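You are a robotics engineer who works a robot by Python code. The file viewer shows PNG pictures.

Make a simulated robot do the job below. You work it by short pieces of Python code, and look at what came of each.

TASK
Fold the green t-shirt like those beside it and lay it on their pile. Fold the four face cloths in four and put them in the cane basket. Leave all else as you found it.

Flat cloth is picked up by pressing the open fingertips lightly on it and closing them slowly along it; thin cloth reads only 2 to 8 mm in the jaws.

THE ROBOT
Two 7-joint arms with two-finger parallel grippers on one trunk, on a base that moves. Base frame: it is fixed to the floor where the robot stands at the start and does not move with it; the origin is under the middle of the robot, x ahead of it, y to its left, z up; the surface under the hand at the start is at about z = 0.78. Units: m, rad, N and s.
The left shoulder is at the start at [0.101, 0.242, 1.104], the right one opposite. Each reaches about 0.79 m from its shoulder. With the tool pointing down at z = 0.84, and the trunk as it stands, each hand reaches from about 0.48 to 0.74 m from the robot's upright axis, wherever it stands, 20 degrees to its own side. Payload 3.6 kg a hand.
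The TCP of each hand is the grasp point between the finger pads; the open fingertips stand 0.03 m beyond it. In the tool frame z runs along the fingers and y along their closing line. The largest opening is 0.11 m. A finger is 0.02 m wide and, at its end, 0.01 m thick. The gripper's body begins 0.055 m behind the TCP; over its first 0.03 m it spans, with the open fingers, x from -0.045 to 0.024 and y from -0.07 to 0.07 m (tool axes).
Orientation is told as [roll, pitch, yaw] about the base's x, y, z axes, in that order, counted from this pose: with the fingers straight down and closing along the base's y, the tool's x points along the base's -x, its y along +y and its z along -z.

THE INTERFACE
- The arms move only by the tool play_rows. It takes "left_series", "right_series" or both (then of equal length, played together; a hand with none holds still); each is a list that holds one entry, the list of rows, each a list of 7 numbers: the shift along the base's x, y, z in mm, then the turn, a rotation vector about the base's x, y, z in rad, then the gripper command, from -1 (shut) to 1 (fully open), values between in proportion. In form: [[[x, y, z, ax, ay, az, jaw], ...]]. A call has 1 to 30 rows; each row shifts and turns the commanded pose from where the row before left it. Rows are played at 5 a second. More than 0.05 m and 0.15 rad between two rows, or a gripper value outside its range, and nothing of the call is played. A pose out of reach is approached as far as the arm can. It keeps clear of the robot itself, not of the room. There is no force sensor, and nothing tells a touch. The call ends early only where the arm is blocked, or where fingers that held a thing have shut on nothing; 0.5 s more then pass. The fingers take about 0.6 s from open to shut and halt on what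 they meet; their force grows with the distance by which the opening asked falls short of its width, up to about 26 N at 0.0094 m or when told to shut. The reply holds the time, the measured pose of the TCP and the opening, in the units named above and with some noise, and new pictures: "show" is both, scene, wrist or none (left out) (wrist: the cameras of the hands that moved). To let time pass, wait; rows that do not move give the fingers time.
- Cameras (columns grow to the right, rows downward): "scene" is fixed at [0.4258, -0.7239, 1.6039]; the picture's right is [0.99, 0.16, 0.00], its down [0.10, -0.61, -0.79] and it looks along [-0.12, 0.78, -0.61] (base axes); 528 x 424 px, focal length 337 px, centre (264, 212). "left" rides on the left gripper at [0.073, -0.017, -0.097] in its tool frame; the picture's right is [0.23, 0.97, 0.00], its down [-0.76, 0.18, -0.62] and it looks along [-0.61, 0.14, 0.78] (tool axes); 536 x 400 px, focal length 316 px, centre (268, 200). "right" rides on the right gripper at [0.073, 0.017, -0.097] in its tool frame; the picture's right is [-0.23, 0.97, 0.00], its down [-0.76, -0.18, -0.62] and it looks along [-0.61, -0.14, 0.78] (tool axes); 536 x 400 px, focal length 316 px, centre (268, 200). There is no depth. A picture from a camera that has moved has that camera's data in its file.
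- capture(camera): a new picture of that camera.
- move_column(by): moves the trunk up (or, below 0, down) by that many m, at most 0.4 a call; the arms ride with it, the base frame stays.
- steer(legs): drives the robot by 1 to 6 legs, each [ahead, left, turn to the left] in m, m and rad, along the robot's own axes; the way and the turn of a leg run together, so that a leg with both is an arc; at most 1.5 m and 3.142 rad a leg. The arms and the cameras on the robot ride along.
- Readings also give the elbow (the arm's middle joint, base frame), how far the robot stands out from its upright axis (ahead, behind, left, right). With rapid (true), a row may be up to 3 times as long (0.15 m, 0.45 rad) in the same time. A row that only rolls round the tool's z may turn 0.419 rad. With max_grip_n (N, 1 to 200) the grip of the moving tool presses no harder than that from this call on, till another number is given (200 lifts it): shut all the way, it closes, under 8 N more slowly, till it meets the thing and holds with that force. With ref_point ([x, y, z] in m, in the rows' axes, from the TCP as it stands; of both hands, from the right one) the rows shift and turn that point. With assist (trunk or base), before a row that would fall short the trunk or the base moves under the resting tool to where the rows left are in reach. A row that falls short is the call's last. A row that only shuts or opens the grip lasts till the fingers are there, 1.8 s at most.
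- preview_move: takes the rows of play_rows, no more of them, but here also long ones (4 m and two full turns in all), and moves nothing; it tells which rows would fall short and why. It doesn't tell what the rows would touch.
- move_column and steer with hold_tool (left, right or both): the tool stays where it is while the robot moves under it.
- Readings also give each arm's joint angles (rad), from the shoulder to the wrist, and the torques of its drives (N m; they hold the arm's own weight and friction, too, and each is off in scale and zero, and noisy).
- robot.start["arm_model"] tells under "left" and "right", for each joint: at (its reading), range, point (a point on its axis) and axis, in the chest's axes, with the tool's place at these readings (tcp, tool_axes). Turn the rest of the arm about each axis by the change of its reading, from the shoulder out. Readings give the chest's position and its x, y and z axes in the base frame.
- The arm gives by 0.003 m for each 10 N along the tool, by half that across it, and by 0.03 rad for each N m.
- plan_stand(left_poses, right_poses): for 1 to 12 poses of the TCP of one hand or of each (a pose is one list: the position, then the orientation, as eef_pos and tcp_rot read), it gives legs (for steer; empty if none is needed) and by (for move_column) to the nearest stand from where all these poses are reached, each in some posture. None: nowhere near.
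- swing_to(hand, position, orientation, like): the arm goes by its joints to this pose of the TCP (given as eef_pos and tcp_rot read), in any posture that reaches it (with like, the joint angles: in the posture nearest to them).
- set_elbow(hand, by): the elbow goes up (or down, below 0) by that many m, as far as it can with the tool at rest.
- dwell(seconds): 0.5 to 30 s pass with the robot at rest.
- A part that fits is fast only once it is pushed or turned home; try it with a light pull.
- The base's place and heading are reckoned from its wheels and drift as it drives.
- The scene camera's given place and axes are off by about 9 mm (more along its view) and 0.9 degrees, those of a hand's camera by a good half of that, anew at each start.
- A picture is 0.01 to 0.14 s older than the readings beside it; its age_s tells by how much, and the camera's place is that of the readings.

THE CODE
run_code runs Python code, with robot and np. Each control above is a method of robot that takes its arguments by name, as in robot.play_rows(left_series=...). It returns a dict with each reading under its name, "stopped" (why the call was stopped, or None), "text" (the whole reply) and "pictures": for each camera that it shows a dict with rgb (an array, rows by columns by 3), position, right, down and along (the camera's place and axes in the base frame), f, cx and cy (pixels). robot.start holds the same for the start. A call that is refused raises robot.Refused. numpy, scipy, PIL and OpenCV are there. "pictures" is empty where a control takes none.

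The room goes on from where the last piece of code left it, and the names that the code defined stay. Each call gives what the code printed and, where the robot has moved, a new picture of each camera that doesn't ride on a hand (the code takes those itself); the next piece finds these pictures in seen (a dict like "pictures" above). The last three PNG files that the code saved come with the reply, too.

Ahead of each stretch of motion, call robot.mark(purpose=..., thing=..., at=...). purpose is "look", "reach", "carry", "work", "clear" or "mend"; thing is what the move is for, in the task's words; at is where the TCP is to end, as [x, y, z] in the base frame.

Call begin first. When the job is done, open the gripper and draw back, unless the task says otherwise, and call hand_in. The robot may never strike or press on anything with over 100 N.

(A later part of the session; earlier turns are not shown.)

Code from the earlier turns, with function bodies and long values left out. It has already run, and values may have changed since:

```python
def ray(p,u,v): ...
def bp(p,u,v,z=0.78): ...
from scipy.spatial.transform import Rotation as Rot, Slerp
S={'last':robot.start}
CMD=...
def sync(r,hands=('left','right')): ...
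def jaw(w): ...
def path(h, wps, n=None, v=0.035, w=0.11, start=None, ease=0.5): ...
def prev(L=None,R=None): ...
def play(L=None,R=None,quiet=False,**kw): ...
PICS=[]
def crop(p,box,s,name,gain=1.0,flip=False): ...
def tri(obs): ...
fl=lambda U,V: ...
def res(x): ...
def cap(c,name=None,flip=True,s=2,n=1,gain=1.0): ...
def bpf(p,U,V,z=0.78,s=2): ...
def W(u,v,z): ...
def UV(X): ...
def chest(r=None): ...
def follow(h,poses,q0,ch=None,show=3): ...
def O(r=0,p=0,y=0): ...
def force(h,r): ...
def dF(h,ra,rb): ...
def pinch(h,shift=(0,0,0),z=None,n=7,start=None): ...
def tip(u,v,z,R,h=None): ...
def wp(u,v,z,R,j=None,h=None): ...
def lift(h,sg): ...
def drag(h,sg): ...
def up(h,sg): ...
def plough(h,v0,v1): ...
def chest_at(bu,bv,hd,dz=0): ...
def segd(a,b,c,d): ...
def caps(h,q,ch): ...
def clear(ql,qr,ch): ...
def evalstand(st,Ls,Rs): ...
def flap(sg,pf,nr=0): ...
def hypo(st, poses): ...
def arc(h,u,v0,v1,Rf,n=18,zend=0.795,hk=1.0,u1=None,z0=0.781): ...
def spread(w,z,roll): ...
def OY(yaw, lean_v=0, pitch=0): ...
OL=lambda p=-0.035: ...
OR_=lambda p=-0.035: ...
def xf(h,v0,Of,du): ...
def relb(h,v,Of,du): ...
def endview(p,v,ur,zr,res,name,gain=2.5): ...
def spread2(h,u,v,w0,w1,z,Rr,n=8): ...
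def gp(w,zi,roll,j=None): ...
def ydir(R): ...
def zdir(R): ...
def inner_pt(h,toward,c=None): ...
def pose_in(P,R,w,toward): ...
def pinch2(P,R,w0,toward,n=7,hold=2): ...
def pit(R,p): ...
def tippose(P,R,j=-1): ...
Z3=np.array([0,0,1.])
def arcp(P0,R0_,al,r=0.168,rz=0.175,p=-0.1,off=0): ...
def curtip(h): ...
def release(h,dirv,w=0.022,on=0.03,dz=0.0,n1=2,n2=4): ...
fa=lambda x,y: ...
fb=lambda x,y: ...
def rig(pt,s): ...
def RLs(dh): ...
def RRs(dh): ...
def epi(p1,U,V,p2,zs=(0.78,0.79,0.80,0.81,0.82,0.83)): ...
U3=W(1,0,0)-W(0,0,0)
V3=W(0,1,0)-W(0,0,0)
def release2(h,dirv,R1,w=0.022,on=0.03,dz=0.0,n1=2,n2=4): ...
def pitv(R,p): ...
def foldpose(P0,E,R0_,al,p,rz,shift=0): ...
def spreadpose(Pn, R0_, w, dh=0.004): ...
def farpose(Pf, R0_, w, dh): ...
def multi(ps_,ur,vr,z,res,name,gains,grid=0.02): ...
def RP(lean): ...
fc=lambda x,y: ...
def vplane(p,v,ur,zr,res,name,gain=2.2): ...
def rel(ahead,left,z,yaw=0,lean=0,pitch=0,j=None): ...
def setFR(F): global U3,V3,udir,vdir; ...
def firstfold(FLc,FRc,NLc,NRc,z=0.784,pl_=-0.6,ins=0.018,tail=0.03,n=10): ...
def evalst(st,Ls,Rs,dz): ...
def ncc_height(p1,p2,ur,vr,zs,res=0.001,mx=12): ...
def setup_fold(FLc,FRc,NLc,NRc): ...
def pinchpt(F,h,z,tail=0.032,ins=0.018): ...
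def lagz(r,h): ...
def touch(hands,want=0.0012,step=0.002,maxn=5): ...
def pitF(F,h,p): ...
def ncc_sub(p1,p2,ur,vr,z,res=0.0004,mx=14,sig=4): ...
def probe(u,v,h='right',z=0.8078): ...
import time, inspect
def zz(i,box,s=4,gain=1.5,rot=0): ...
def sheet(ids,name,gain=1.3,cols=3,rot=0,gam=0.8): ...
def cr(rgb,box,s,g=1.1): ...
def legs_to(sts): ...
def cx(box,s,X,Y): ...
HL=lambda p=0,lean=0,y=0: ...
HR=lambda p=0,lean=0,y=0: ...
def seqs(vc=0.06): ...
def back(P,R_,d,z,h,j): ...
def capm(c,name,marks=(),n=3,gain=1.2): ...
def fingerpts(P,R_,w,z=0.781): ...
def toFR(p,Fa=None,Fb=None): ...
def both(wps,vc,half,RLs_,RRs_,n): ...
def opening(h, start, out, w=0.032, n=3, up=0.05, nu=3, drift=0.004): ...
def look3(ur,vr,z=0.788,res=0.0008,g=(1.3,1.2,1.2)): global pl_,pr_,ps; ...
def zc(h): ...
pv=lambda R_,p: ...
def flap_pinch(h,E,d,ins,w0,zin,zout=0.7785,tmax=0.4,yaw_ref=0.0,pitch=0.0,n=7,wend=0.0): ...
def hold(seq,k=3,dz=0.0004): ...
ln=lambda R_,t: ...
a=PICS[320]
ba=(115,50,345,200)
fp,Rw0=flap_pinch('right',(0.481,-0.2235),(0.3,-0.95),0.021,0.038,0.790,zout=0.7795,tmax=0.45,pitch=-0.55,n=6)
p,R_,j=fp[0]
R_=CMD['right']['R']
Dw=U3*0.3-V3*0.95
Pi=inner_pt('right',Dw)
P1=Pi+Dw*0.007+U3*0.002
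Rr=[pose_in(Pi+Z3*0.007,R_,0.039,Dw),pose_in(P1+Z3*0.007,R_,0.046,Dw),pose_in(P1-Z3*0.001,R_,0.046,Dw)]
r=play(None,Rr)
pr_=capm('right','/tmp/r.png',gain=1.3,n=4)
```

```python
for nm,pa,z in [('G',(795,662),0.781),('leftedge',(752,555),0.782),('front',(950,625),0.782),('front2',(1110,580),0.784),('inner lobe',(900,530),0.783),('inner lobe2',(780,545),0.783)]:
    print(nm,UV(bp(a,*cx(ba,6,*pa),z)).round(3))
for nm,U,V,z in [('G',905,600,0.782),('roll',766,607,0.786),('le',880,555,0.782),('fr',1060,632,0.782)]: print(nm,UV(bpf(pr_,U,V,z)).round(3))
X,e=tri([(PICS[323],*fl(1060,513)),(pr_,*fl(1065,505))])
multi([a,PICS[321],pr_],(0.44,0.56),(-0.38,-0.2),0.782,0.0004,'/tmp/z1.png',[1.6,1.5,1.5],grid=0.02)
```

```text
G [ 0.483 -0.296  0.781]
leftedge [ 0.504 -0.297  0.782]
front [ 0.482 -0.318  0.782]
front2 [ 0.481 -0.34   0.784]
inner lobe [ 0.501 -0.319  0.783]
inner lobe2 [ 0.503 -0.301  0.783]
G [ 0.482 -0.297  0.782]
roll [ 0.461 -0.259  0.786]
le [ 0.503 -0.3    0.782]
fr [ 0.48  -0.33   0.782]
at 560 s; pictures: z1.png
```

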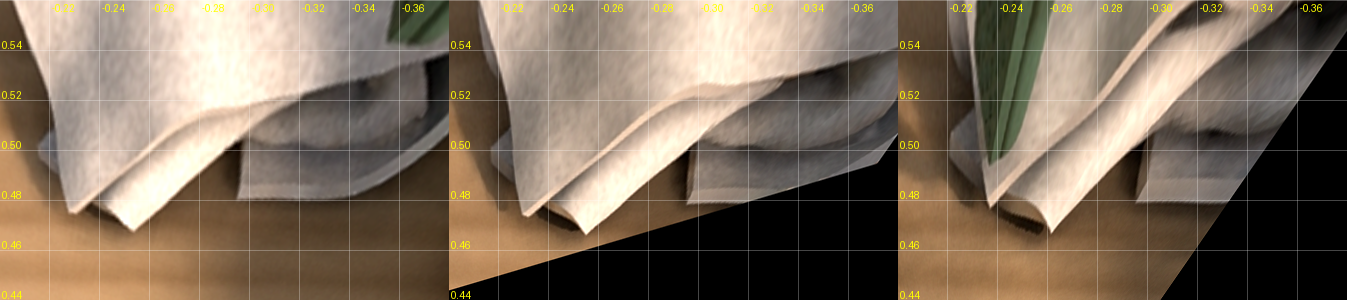

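```python
sync(S['last'])
Dw=U3*0.3-V3*0.954; axw=np.cross(Dw,Z3)
Rt=Rot.from_rotvec(axw*0.55)*Rw0
def outer(P,R_,w,D): return pose_in(P,R_,w,-D)
Po=W(0.4745,-0.2205,0.7855+zc('right'))
Rr=[outer(Po-Dw*0.012+Z3*0.008,Rot.from_rotvec(axw*0.39)*Rw0,0.038,Dw),outer(Po-Dw*0.006+Z3*0.005,Rot.from_rotvec(axw*0.49)*Rw0,0.04,Dw),outer(Po,Rt,0.04,Dw),outer(Po,Rt,0.04,Dw)]
for d,z,w in [(0.005,0,0.036),(0.010,0,0.031),(0.014,0.001,0.026),(0.017,0.005,0.019),(0.020,0.009,0.012),(0.022,0.012,0.005),(0.023,0.013,0.0)]:
    Rr.append(outer(Po+Dw*d+Z3*z,Rt,w,Dw))
Rr=hold(Rr,4)
r=prev(None,Rr)
if 'every row' in r['text']:
    r=play(None,Rr[:4]); pr_=capm('right','/tmp/l.png',gain=1.3,n=4)
```

```text
every row is in reach
t=560.8 stopped: None
  left [ 0.5543 -0.033   0.9101] [-0.098  0.007  0.028] open 0.0505 cmd-meas [ 0.2 -0.6 -0.1] elbow [0.3841, 0.2191, 1.1]
  right [ 0.7339 -0.4966  0.8204] [-0.623 -0.459  0.553] open 0.0403 cmd-meas [ 0.7 -1.8 -0.3] elbow [0.366, -0.567, 1.022]
  base [0.0051, -0.1893, -0.061] chest [0.0887, -0.1928, 1.1069]
pic 325 right [ 0.624 -0.485  0.85 ]
at 561 s; pictures: scene, l.png
```

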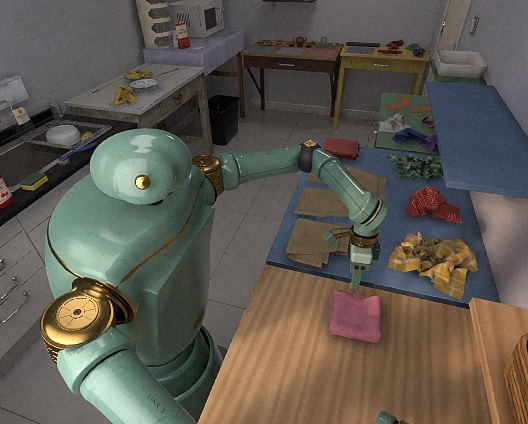

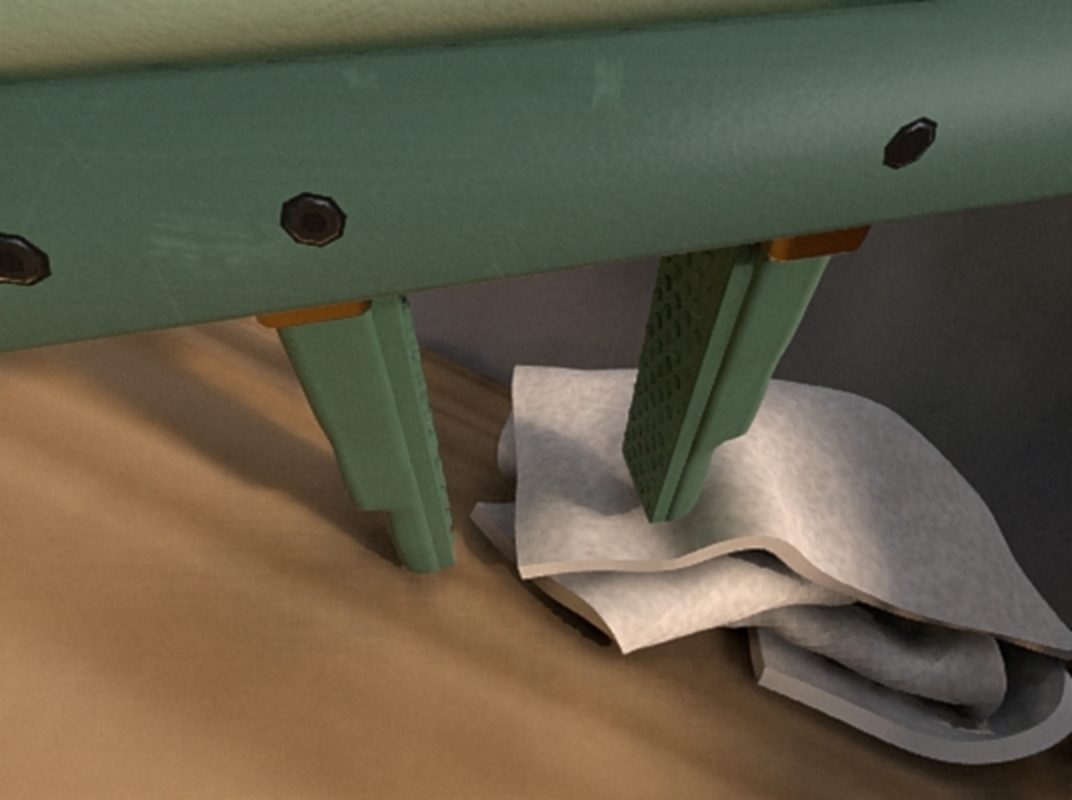

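```python
r=play(None,Rr[4:]); pr_=capm('right','/tmp/r.png',gain=1.3,n=4)
```

```text
t=563.0 stopped: None
  left [ 0.5545 -0.0335  0.91  ] [-0.098  0.007  0.026] open 0.0505 cmd-meas [ 0.  -0.1  0. ] elbow [0.3841, 0.2191, 1.1]
  right [ 0.7356 -0.5042  0.8229] [-0.62  -0.457  0.552] open 0.0 cmd-meas [0.4 0.  1.3] elbow [0.3637, -0.5698, 1.023]
  base [0.0051, -0.1893, -0.061] chest [0.089, -0.1932, 1.1069]
pic 326 right [ 0.626 -0.493  0.853]
at 563 s; pictures: scene, r.png
```

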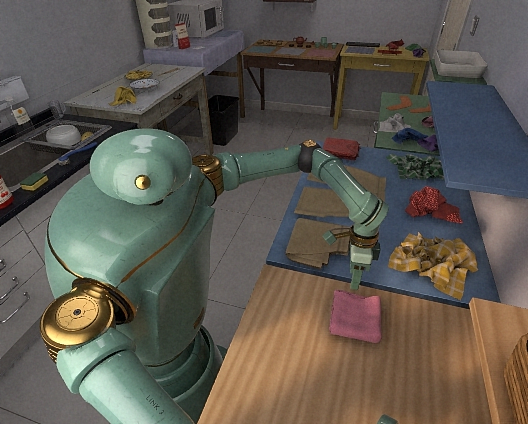

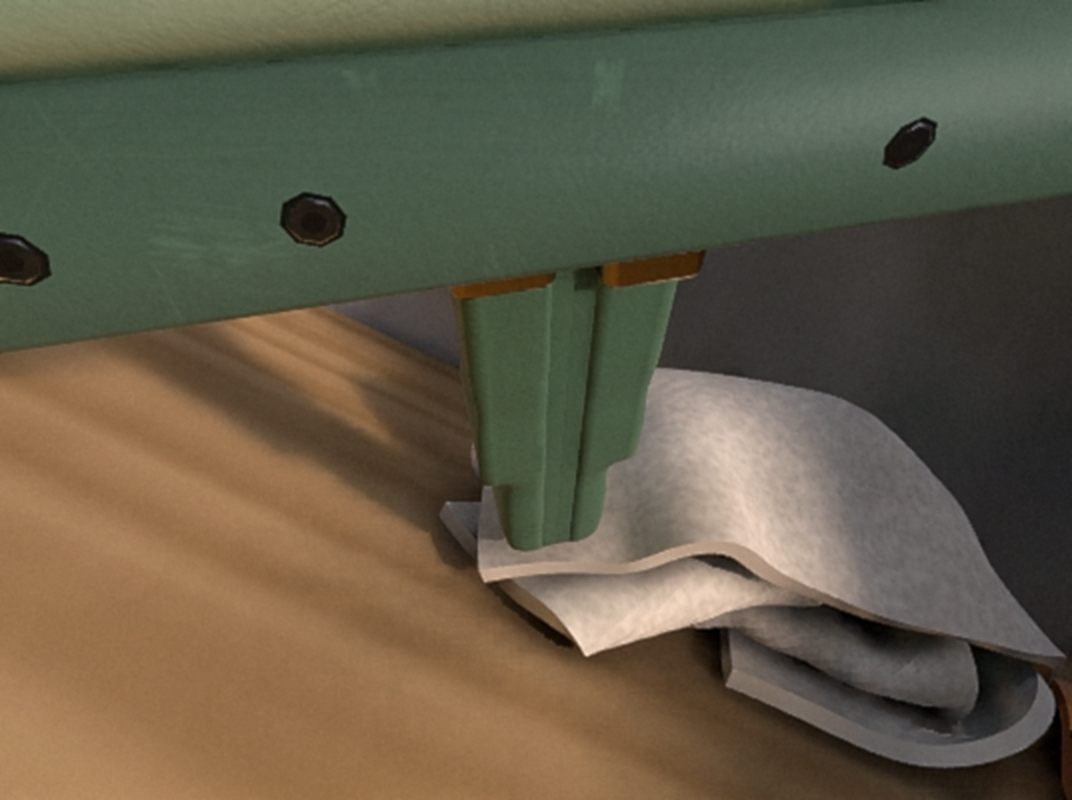

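```python
sync(S['last'])
Po=W(0.4755,-0.2195,0.7845+zc('right'))
c0=CMD['right']['p']
Rr=[(c0+Z3*0.006-Dw*0.002,Rt,jaw(0.02)),outer(Po+Z3*0.006,Rt,0.04,Dw),outer(Po+Z3*0.003,Rt,0.044,Dw),outer(Po,Rt,0.044,Dw)]
for d in (0.005,0.011,0.017,0.022): Rr.append(outer(Po+Dw*d,Rt,0.044,Dw))
r=play(None,Rr); pr_=capm('right','/tmp/r.png',gain=1.3,n=4)
```

```text
t=564.9 stopped: None
  left [ 0.5542 -0.0333  0.91  ] [-0.098  0.007  0.026] open 0.0505 cmd-meas [ 0.3 -0.2  0. ] elbow [0.3841, 0.2191, 1.1]
  right [ 0.7413 -0.5196  0.8212] [-0.62  -0.466  0.545] open 0.0439 cmd-meas [-0.  -0.9 -1.1] elbow [0.3631, -0.571, 1.022]
  base [0.0051, -0.1893, -0.061] chest [0.0886, -0.193, 1.1069]
pic 327 right [ 0.631 -0.508  0.85 ]
at 565 s; pictures: scene, r.png
```

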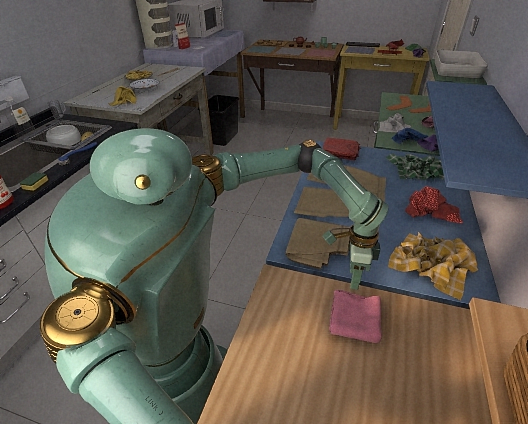

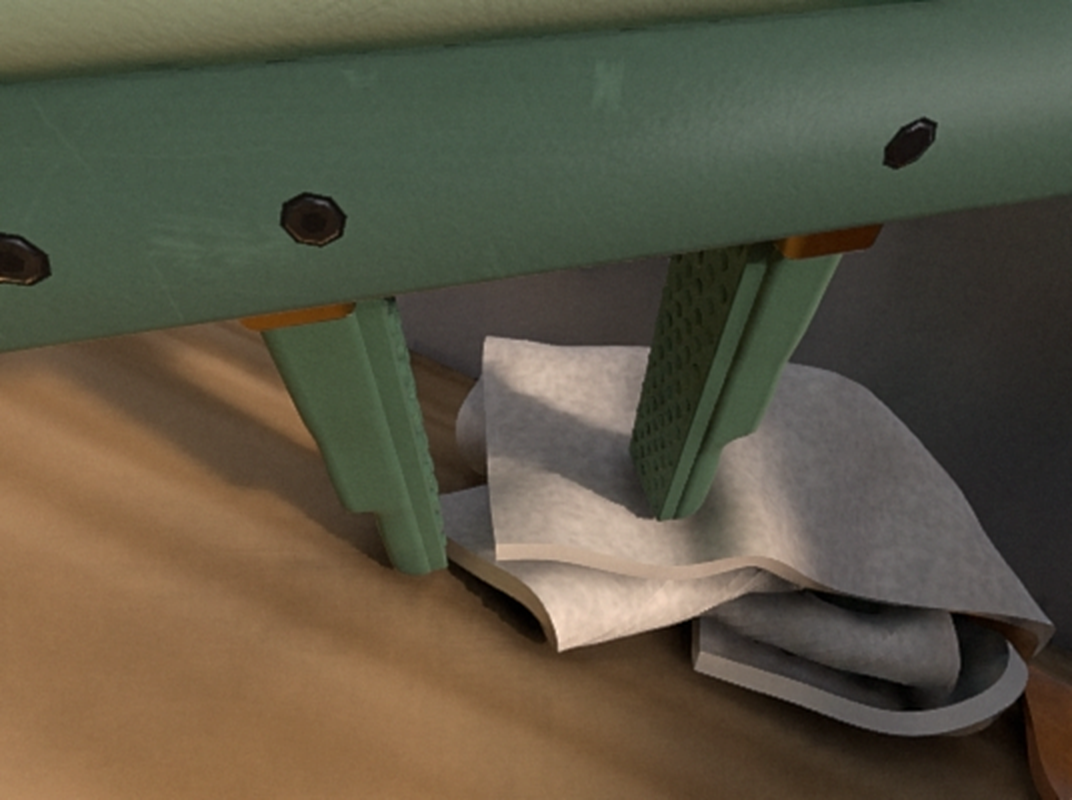

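```python
sync(S['last'])
R_=CMD['right']['R']; Po=inner_pt('right',-Dw)
Rr=[]
for i in range(1,11):
    s=i/10; Rr.append(outer(Po+Z3*0.005*s**2+U3*0.002*s,R_,0.044*(1-s),Dw))
r=play(None,hold(Rr,4,0.0002)); pr_=capm('right','/tmp/r.png',gain=1.3,n=4)
```

```text
t=568.0 stopped: None
  left [ 0.5545 -0.0334  0.9099] [-0.098  0.007  0.026] open 0.0505 cmd-meas [-0.3  0.1  0.1] elbow [0.3841, 0.2191, 1.1]
  right [ 0.7399 -0.5026  0.815 ] [-0.623 -0.464  0.546] open 0.0027 cmd-meas [-1.   1.2  0.6] elbow [0.3659, -0.562, 1.0168]
  base [0.0051, -0.1893, -0.061] chest [0.089, -0.1932, 1.1069]
pic 328 right [ 0.63  -0.49   0.844]
at 568 s; pictures: scene, r.png
```

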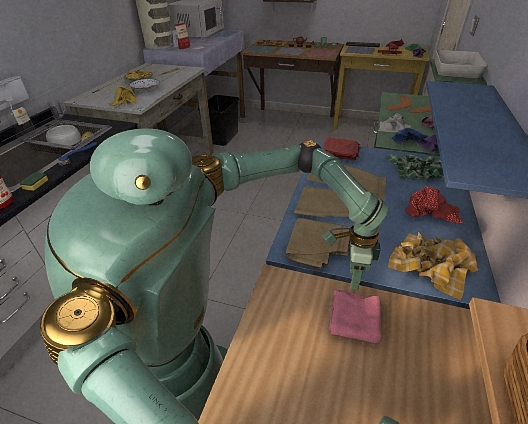

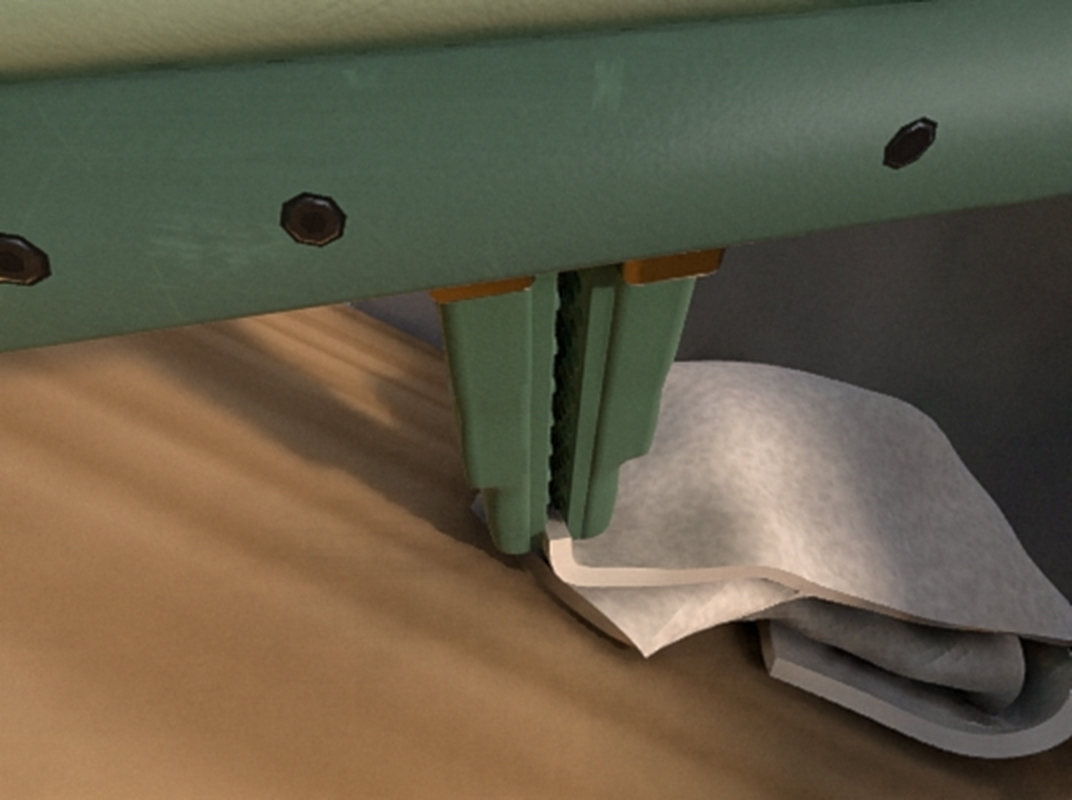

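```python
sync(S['last'])
Rr=path('right',[wp(0.455,-0.225,0.85,Rot.from_rotvec(axw*0.35)*O(0,-0.5,0.45),-1),wp(0.37,-0.19,0.98,OY(0.9,0,-0.4),-1),wp(0.28,-0.17,1.12,OY(1.3,0,-0.3),-1),wp(0.25,-0.16,1.19,OY(np.pi/2,0,-0.25),-1)],n=22,ease=0.3)
RLv=OY(-np.pi/2,-0.95,-0.15)
Ll=path('left',[wp(0.25,0.13,0.98,RLv,jaw(0.07))],n=22,ease=0.3)
r=prev(Ll,Rr)
ch=chest(); a_=follow('left',Ll,S['last']['left_joint angles'],ch,show=0); b_=follow('right',Rr,S['last']['right_joint angles'],ch,show=0)
print(np.round([clear(x[0],y[0],ch)[0] for x,y in zip(a_,b_)],2), np.round([UV(y[2]) for y in b_][::3],2))
```

```text
every row is in reach
[0.29 0.29 0.3  0.3  0.31 0.31 0.3  0.29 0.29 0.28 0.28 0.28 0.29 0.29 0.3  0.31 0.31 0.31 0.31 0.31 0.32 0.32] [[ 0.1  -0.33  1.02]
 [ 0.09 -0.35  1.03]
 [ 0.08 -0.36  1.05]
 [ 0.08 -0.38  1.09]
 [ 0.08 -0.38  1.13]
 [ 0.06 -0.38  1.19]
 [ 0.04 -0.37  1.24]
 [ 0.03 -0.36  1.28]]
at 568 s; pictures: scene
```

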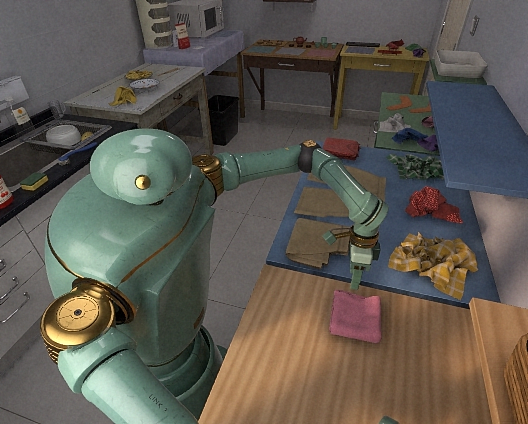

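```python
robot.mark(purpose='work',thing='white face cloth',at=[float(x) for x in Rr[-1][0]])
r=play(Ll,Rr)
pl_=capm('left','/tmp/l.png',gain=1.2); pr_=capm('right','/tmp/r.png',gain=1.1); ps=toFR(capm('scene','/tmp/s.png'))
```

```text
t=573.3 stopped: None
  left [ 0.5476 -0.1017  0.9964] [ 0.253 -0.934 -1.847] open 0.0685 cmd-meas [-0.2 -0.2  0.9] elbow [0.347, 0.2471, 1.013]
  right [ 0.5212 -0.4149  1.2187] [-0.251 -0.005  1.506] open 0.0027 cmd-meas [ 0.4 -0.4  0.4] elbow [0.3061, -0.6021, 1.261]
  base [0.0051, -0.1893, -0.061] chest [0.0889, -0.1932, 1.1071]
pic 329 left [0.542 0.02  0.995]
pic 330 right [ 0.477 -0.478  1.304]
pic 331 scene [ 0.426 -0.719  1.598]
at 576 s; pictures: scene, l.png, r.png, s.png
```

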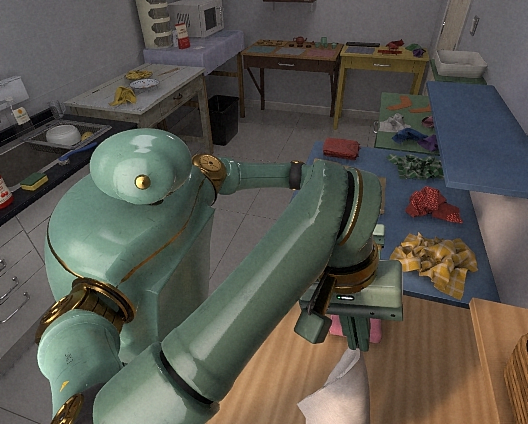

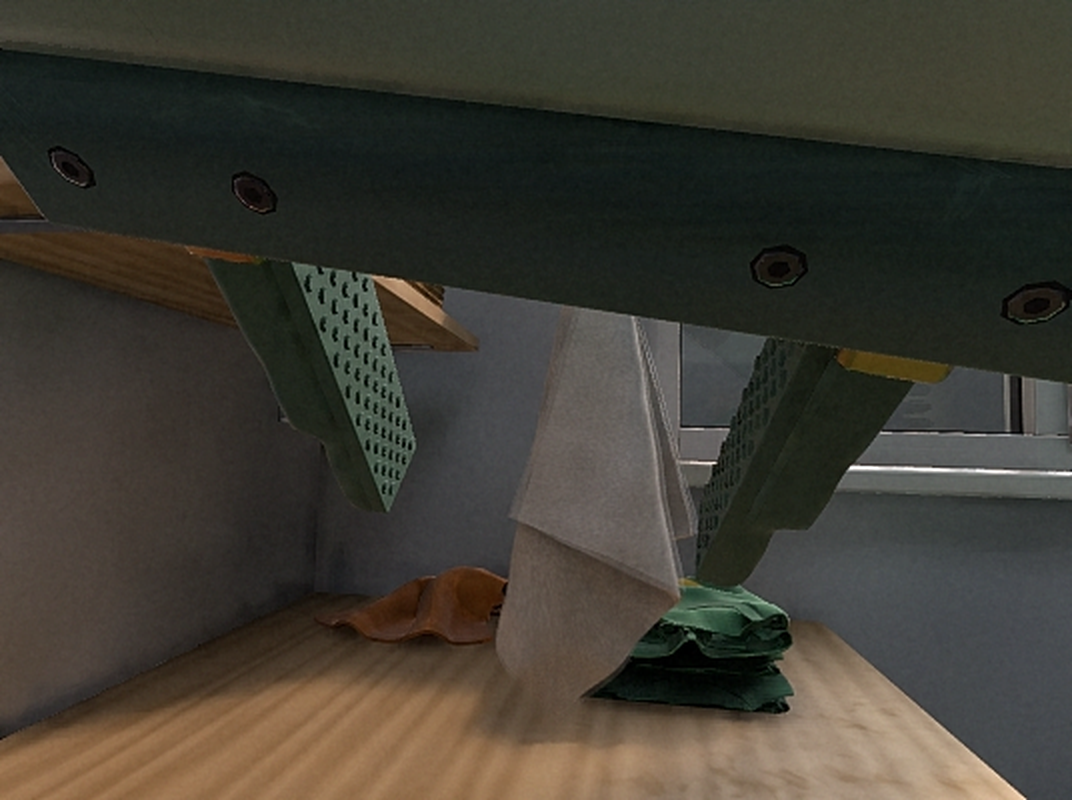

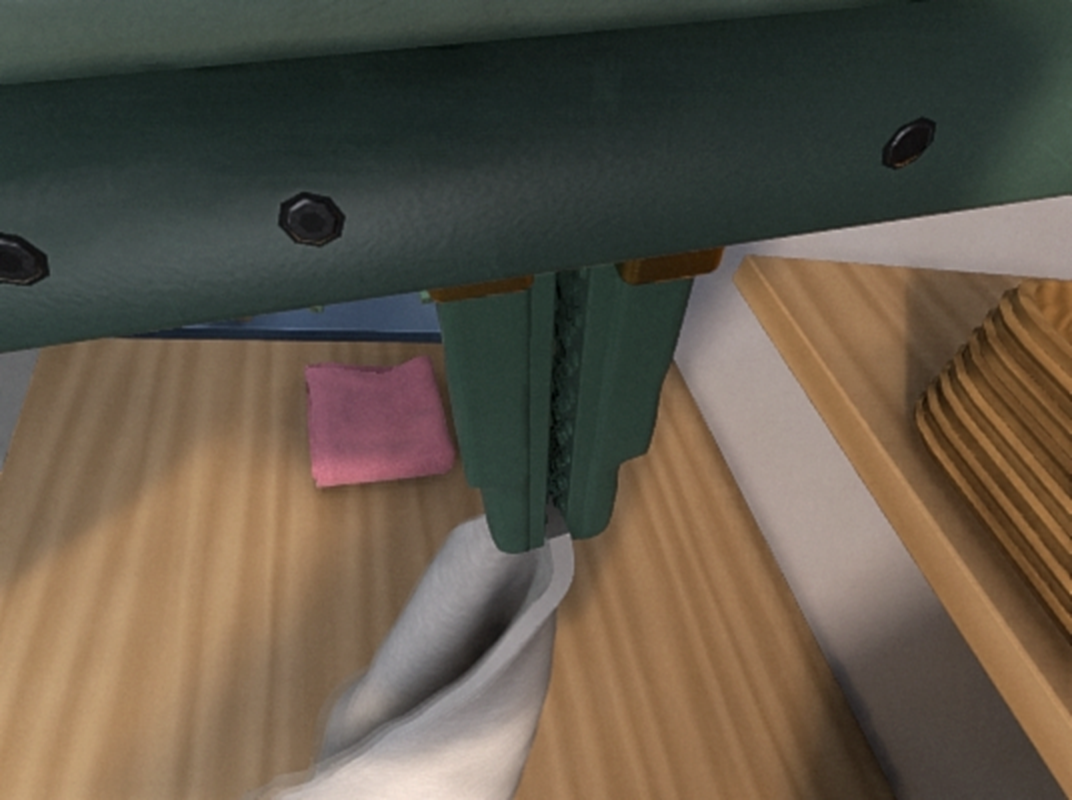

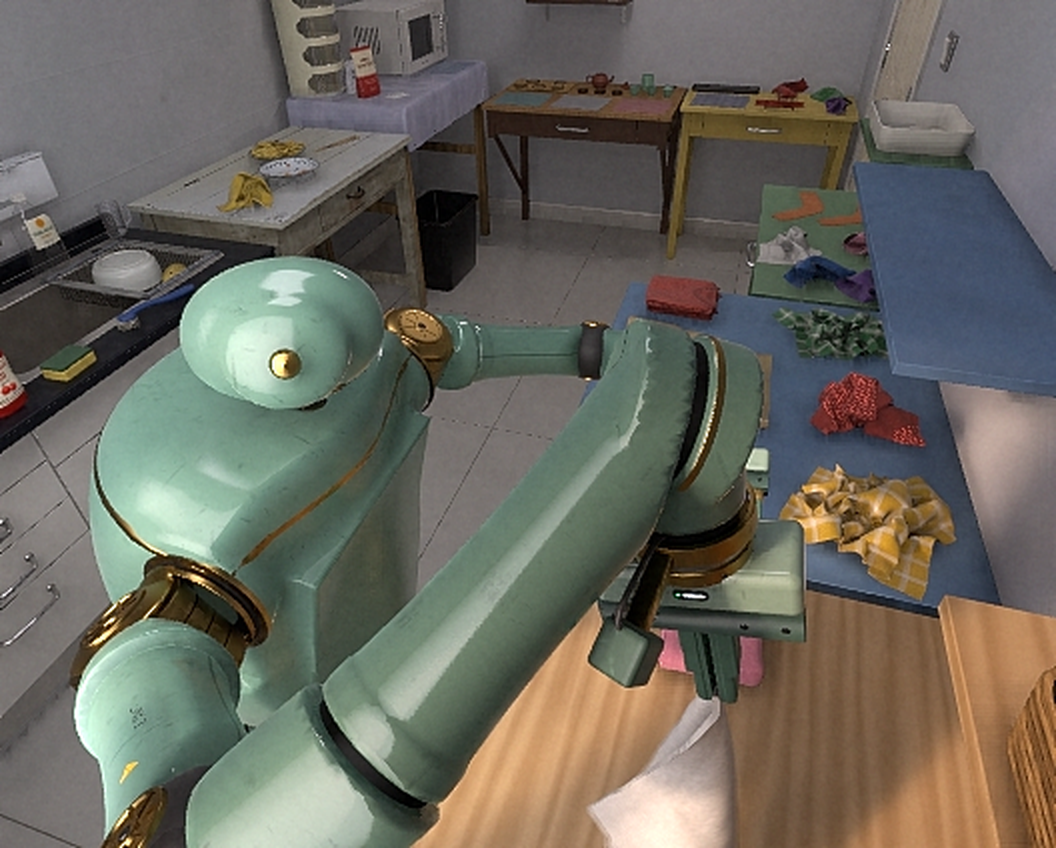

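```python
r=robot.dwell(seconds=1.5); S['last']=r
pl_=cap('left',n=1); pl2=cap('left',n=6); pr_=capm('right','/tmp/r.png',gain=1.1); ps=toFR(capm('scene','/tmp/s.png'))
crop(pl2,(150,10,330,260),5,'/tmp/z1.png',gain=1.7,flip=True)
```

```text
pic 332 left [0.542 0.02  0.995]
pic 333 left [0.542 0.02  0.995]
pic 334 right [ 0.478 -0.478  1.304]
pic 335 scene [ 0.426 -0.719  1.598]
at 581 s; pictures: scene, r.png, s.png, z1.png
```

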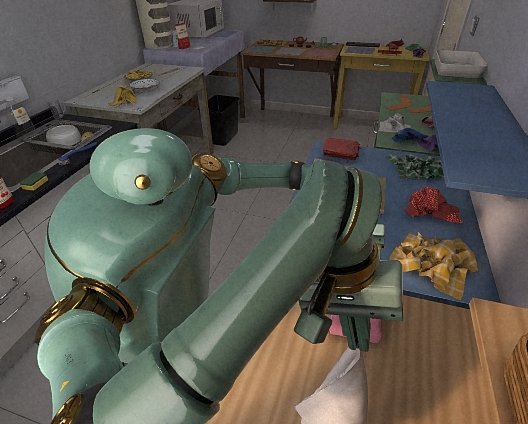

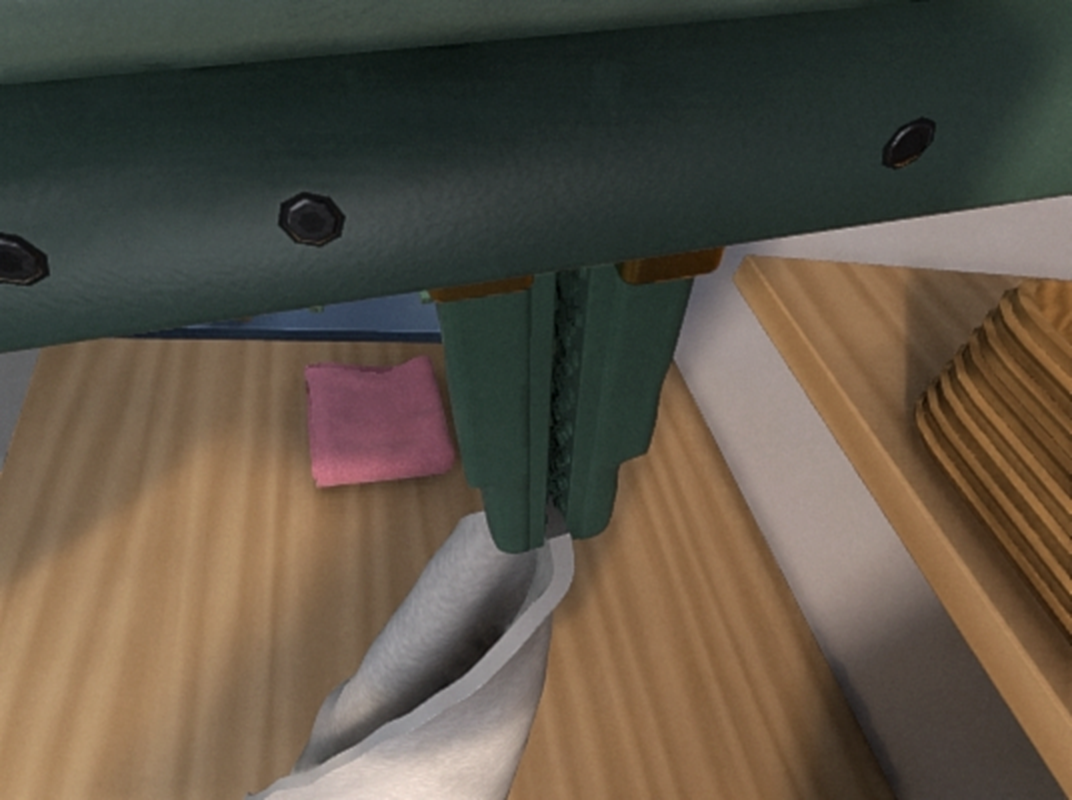

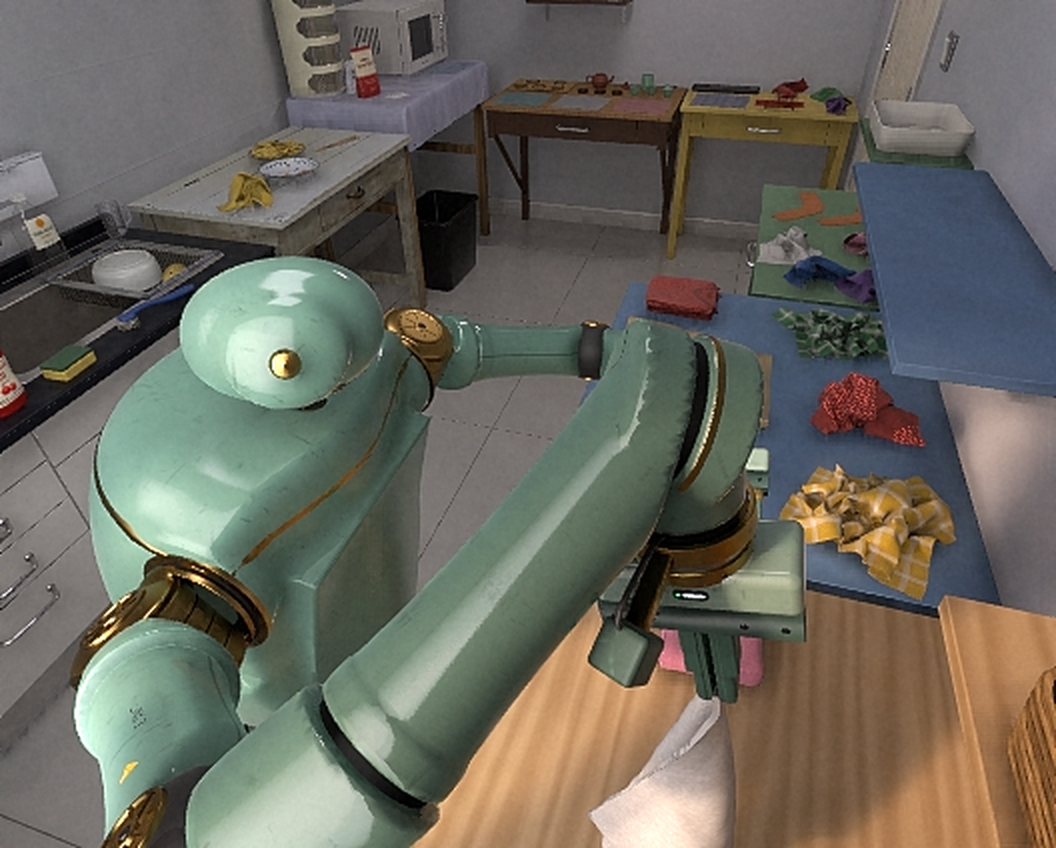

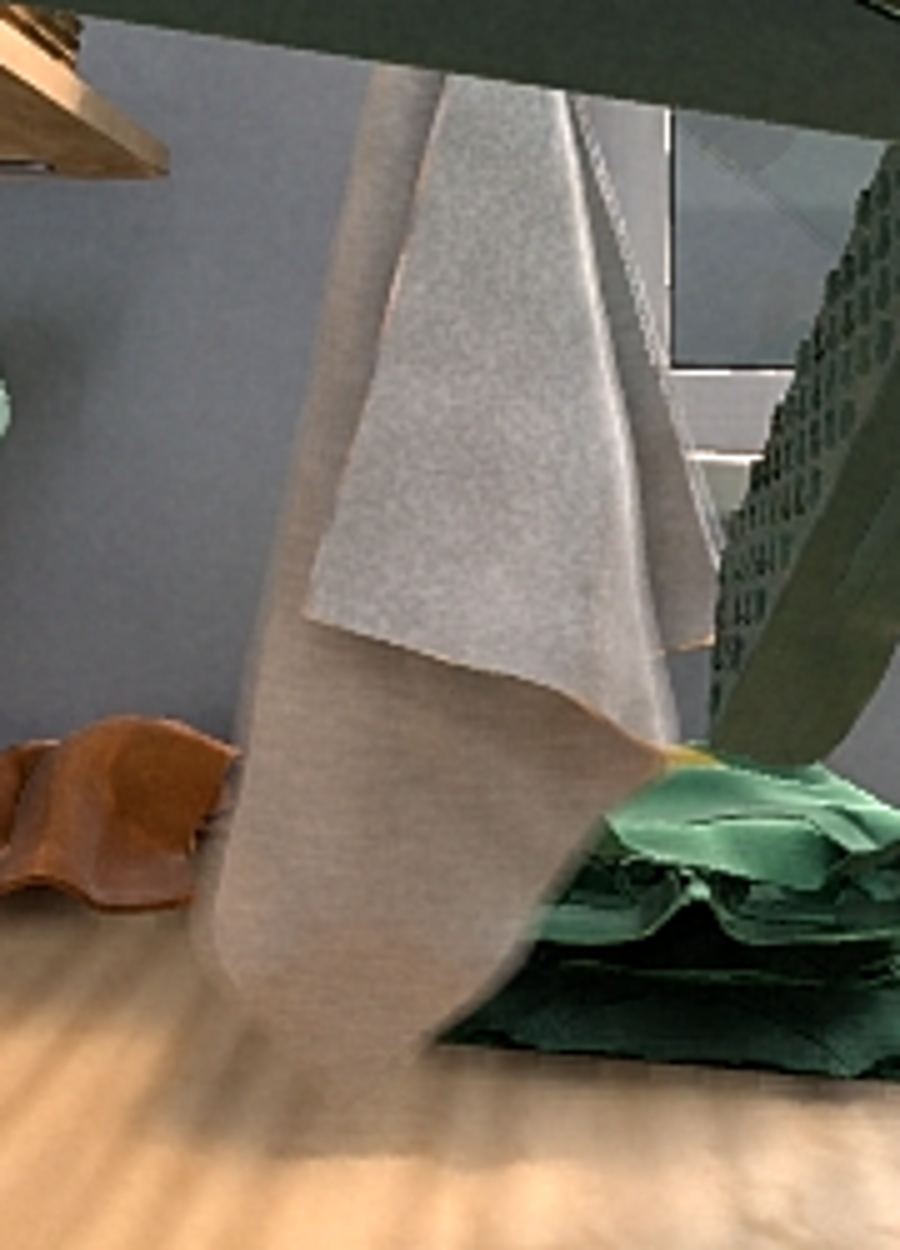

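```python
sync(S['last'])
RRh=OY(np.pi/2+1.35,0,-0.25)
Rr=path('right',[wp(0.26,-0.11,1.19,RRh,-1)],n=16,ease=0.8)
r=prev(None,Rr)
if 'every row' in r['text']:
    robot.mark(purpose='work',thing='white face cloth',at=[float(x) for x in Rr[-1][0]])
    r=play(None,Rr)
    time.sleep(1.5)
    pl_=capm('left','/tmp/l.png',gain=1.4,n=4); pr_=capm('right','/tmp/r.png',gain=1.1); ps=toFR(capm('scene','/tmp/s.png'))
```

```text
every row is in reach
t=584.2 stopped: None
  left [ 0.5476 -0.1016  0.9968] [ 0.253 -0.934 -1.845] open 0.0685 cmd-meas [ 0.   0.  -0.4] elbow [0.347, 0.2469, 1.0131]
  right [ 0.5348 -0.3666  1.2185] [-0.056  0.251  2.845] open 0.0027 cmd-meas [0.1 0.6 0.6] elbow [0.3309, -0.5629, 1.2609]
  base [0.0051, -0.1893, -0.061] chest [0.089, -0.193, 1.1067]
pic 336 left [0.542 0.02  0.996]
pic 337 right [ 0.568 -0.4    1.323]
pic 338 scene [ 0.426 -0.719  1.598]
at 585 s; pictures: scene, l.png, r.png, s.png
```

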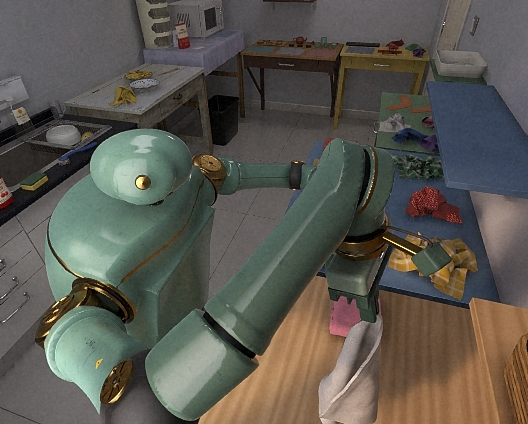

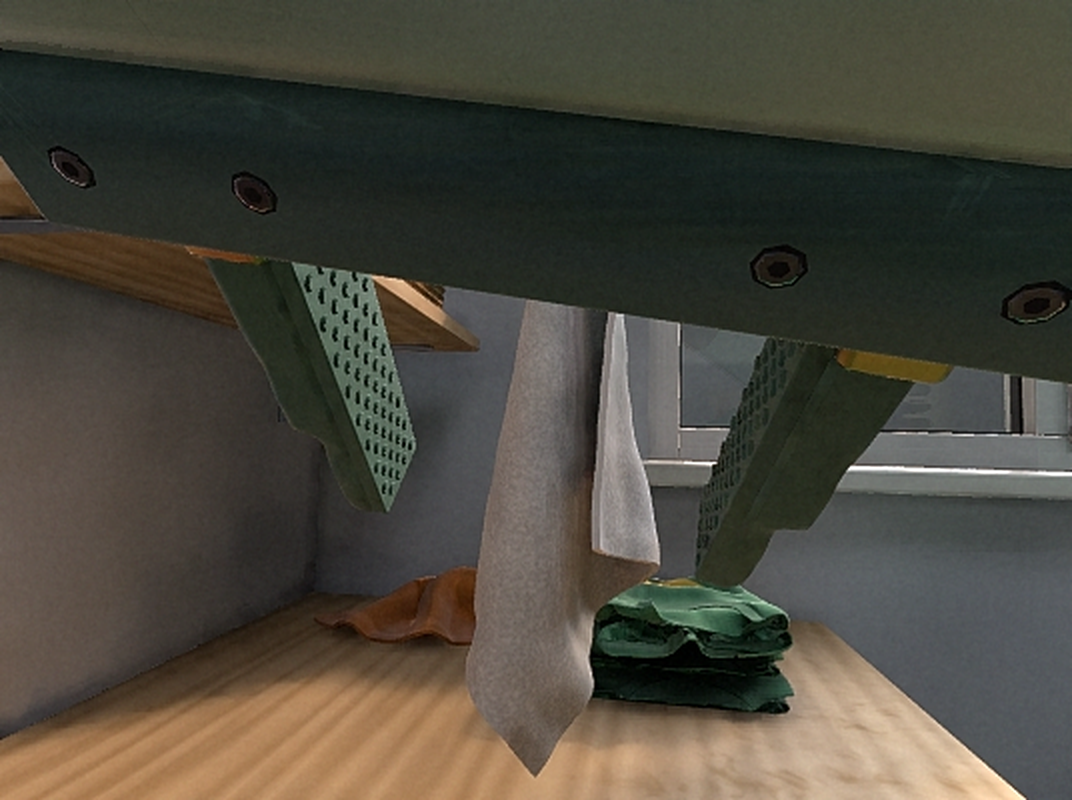

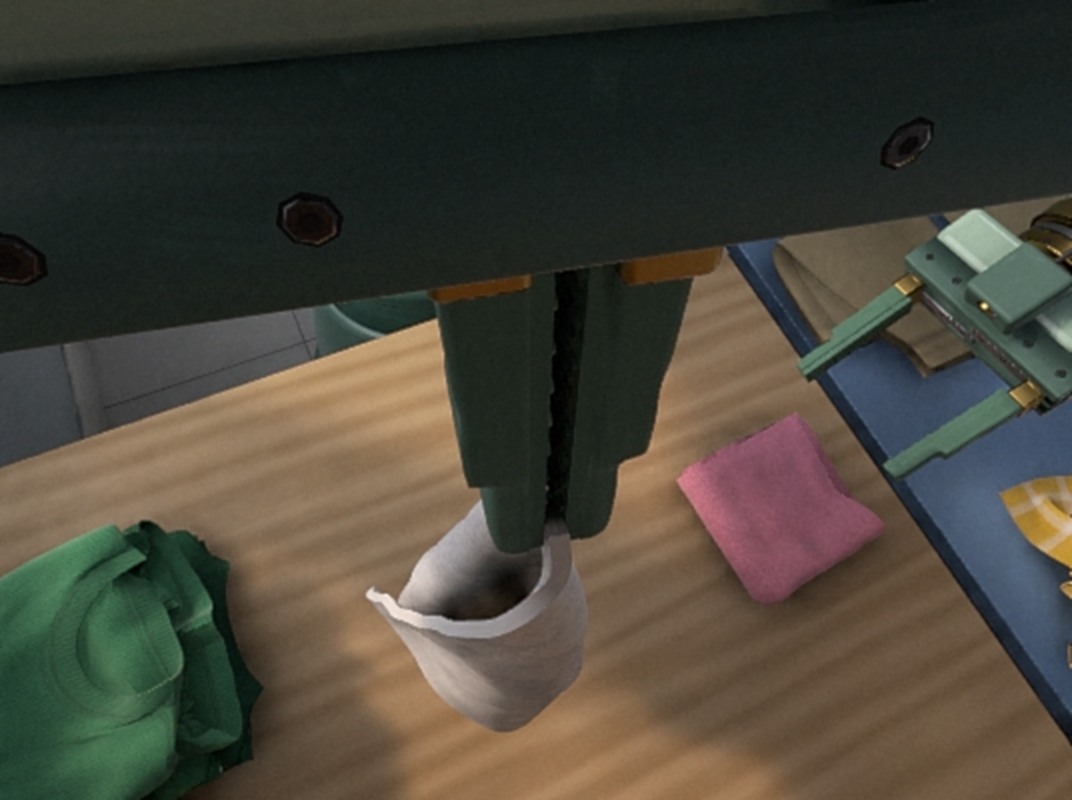

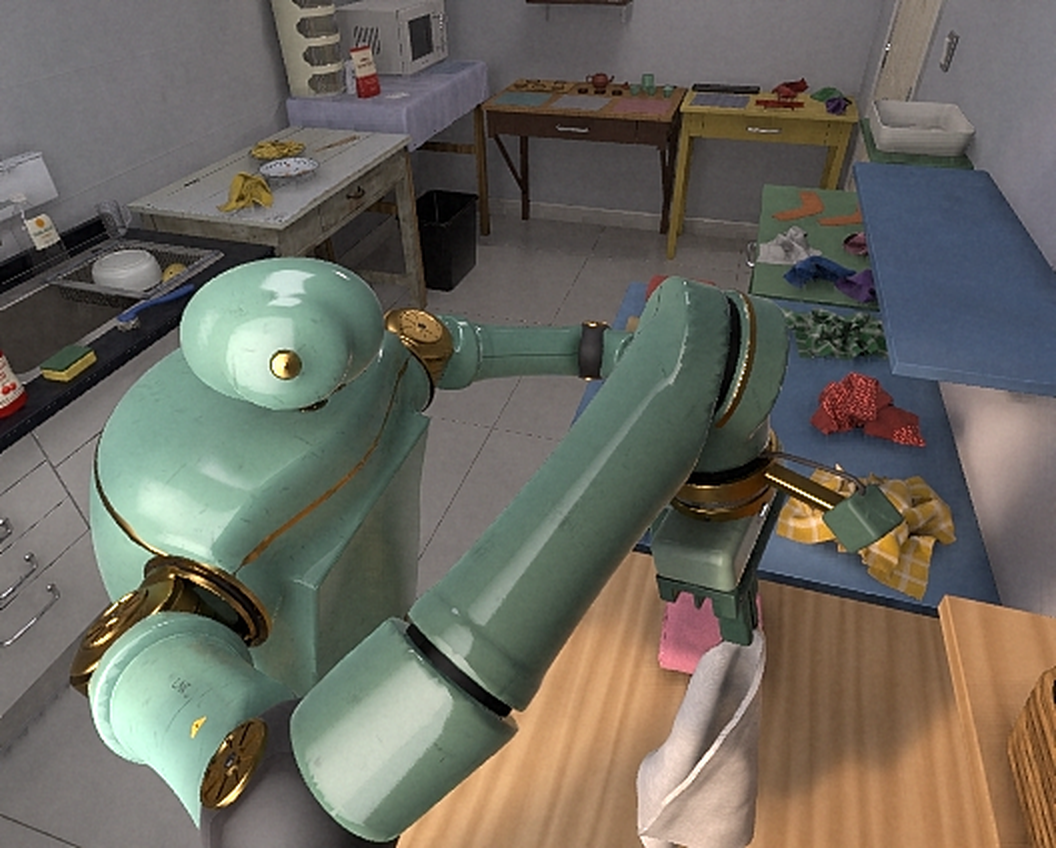

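```python
G0=W(0.25,-0.16,1.19); G1=W(0.26,-0.11,1.19)
def moved(p,G0,G1,ang):
    Rz=Rot.from_euler('z',ang); q=dict(p); q['position']=Rz.apply(np.array(p['position'])-G0)+G1
    for k in ('right','down','along'): q[k]=Rz.apply(p[k])
    return q
pm=moved(PICS[333],G0,G1,1.35)
X,e=tri([(pm,268.4,136.6),(pl_,*fl(594,550))]); print('F',UV(X),e,np.linalg.norm(X-G1))
X2,e=tri([(pm,330-665/5,260-760/5),(pl_,*fl(658,570))]); print('fold',UV(X2),e)
X3,e=tri([(pr_,*fl(368,595)),(ps,643/2,835/2)]); print('H',UV(X3),e,np.linalg.norm(X3-G1))
X4,e=tri([(pr_,*fl(505,730)),(pl_,*fl(535,775))]); print('bottom',UV(X4),e)
for v in (-0.05,-0.07,-0.09,-0.11):
    o=pl_['position']; d=ray(pl_,*fl(594,550)); t=(v-UV(o)[1])/(d@V3); Y=o+t*d; print(UV(Y),np.linalg.norm(Y-G1))
crop(pl_,(190,10,310,260),5,'/tmp/z1.png',gain=2,flip=True)
```

```text
F [ 0.2445 -0.0705  0.9383] [array([ 0.1, -0.5]), array([0.1, 0.6])] 0.2552655517235991
fold [ 0.2047 -0.1537  0.913 ] [array([0. , 0.2]), array([-0. , -0.2])]
H [ 0.2192 -0.167   0.951 ] [array([ 0.3, -2.5]), array([-1.2, -1.2])] 0.2490886818254387
bottom [ 0.2988 -0.1185  0.7935] [array([ 6.8, 13.9]), array([17.5,  2.3])]
[ 0.2438 -0.05    0.9411] 0.25657201760953696
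[ 0.2444 -0.07    0.9377] 0.2559012916243699
[ 0.2451 -0.09    0.9344] 0.2568363488360089
[ 0.2457 -0.11    0.931 ] 0.25935982207235236
at 585 s; pictures: z1.png
```

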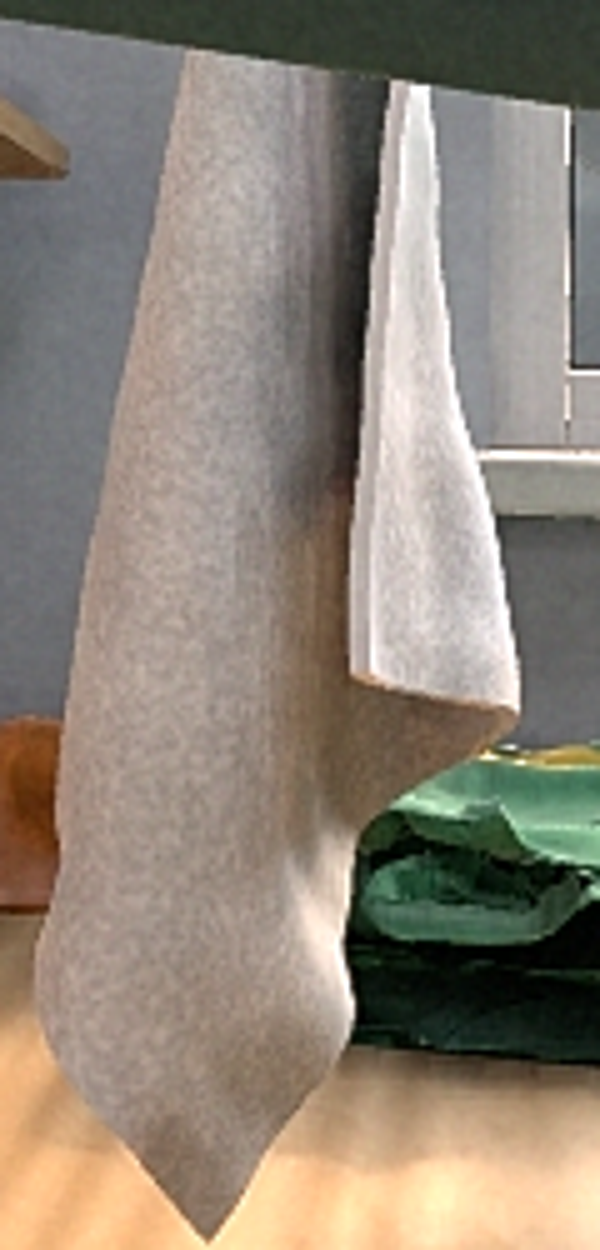

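```python
sync(S['last'])
RLg=O(0,-1.3,-2.0); Fp=X.copy(); zd=zdir(RLg); upv=-RLg.apply([-1,0,0]); print(zd,upv)
Gp=Fp+zd*0.022+upv*0.017
Ll=path('left',[tippose(Gp-zd*0.07,RLg,jaw(0.04))],n=9)
r=prev(Ll+[tippose(Gp,RLg,jaw(0.04))],None)
if 'every row' in r['text']:
    robot.mark(purpose='reach',thing='white face cloth',at=[float(x) for x in Ll[-1][0]])
    r=play(Ll,None)
    pl1=pl_; pl_=capm('left','/tmp/l.png',[Fp,Gp],gain=1.4,n=4); pr_=capm('right','/tmp/r.png',[Fp],gain=1.1)
```

```text
[-0.4586 -0.8474 -0.2675] [-0.1273 -0.2353  0.9636]
every row is in reach
t=587.9 stopped: None
  left [ 0.5629 -0.2646  0.9757] [ 0.002 -1.302 -2.065] open 0.0396 cmd-meas [ 0.2  0.6 -0.2] elbow [0.4108, 0.056, 0.981]
  right [ 0.5347 -0.3665  1.2185] [-0.058  0.249  2.843] open 0.0027 cmd-meas [ 0.1 -0.1  0. ] elbow [0.331, -0.563, 1.2622]
  base [0.0051, -0.1893, -0.061] chest [0.0891, -0.1932, 1.1069]
pic 339 left [ 0.604 -0.157  0.935]
pic 340 right [ 0.568 -0.4    1.323]
at 588 s; pictures: scene, l.png, r.png
```

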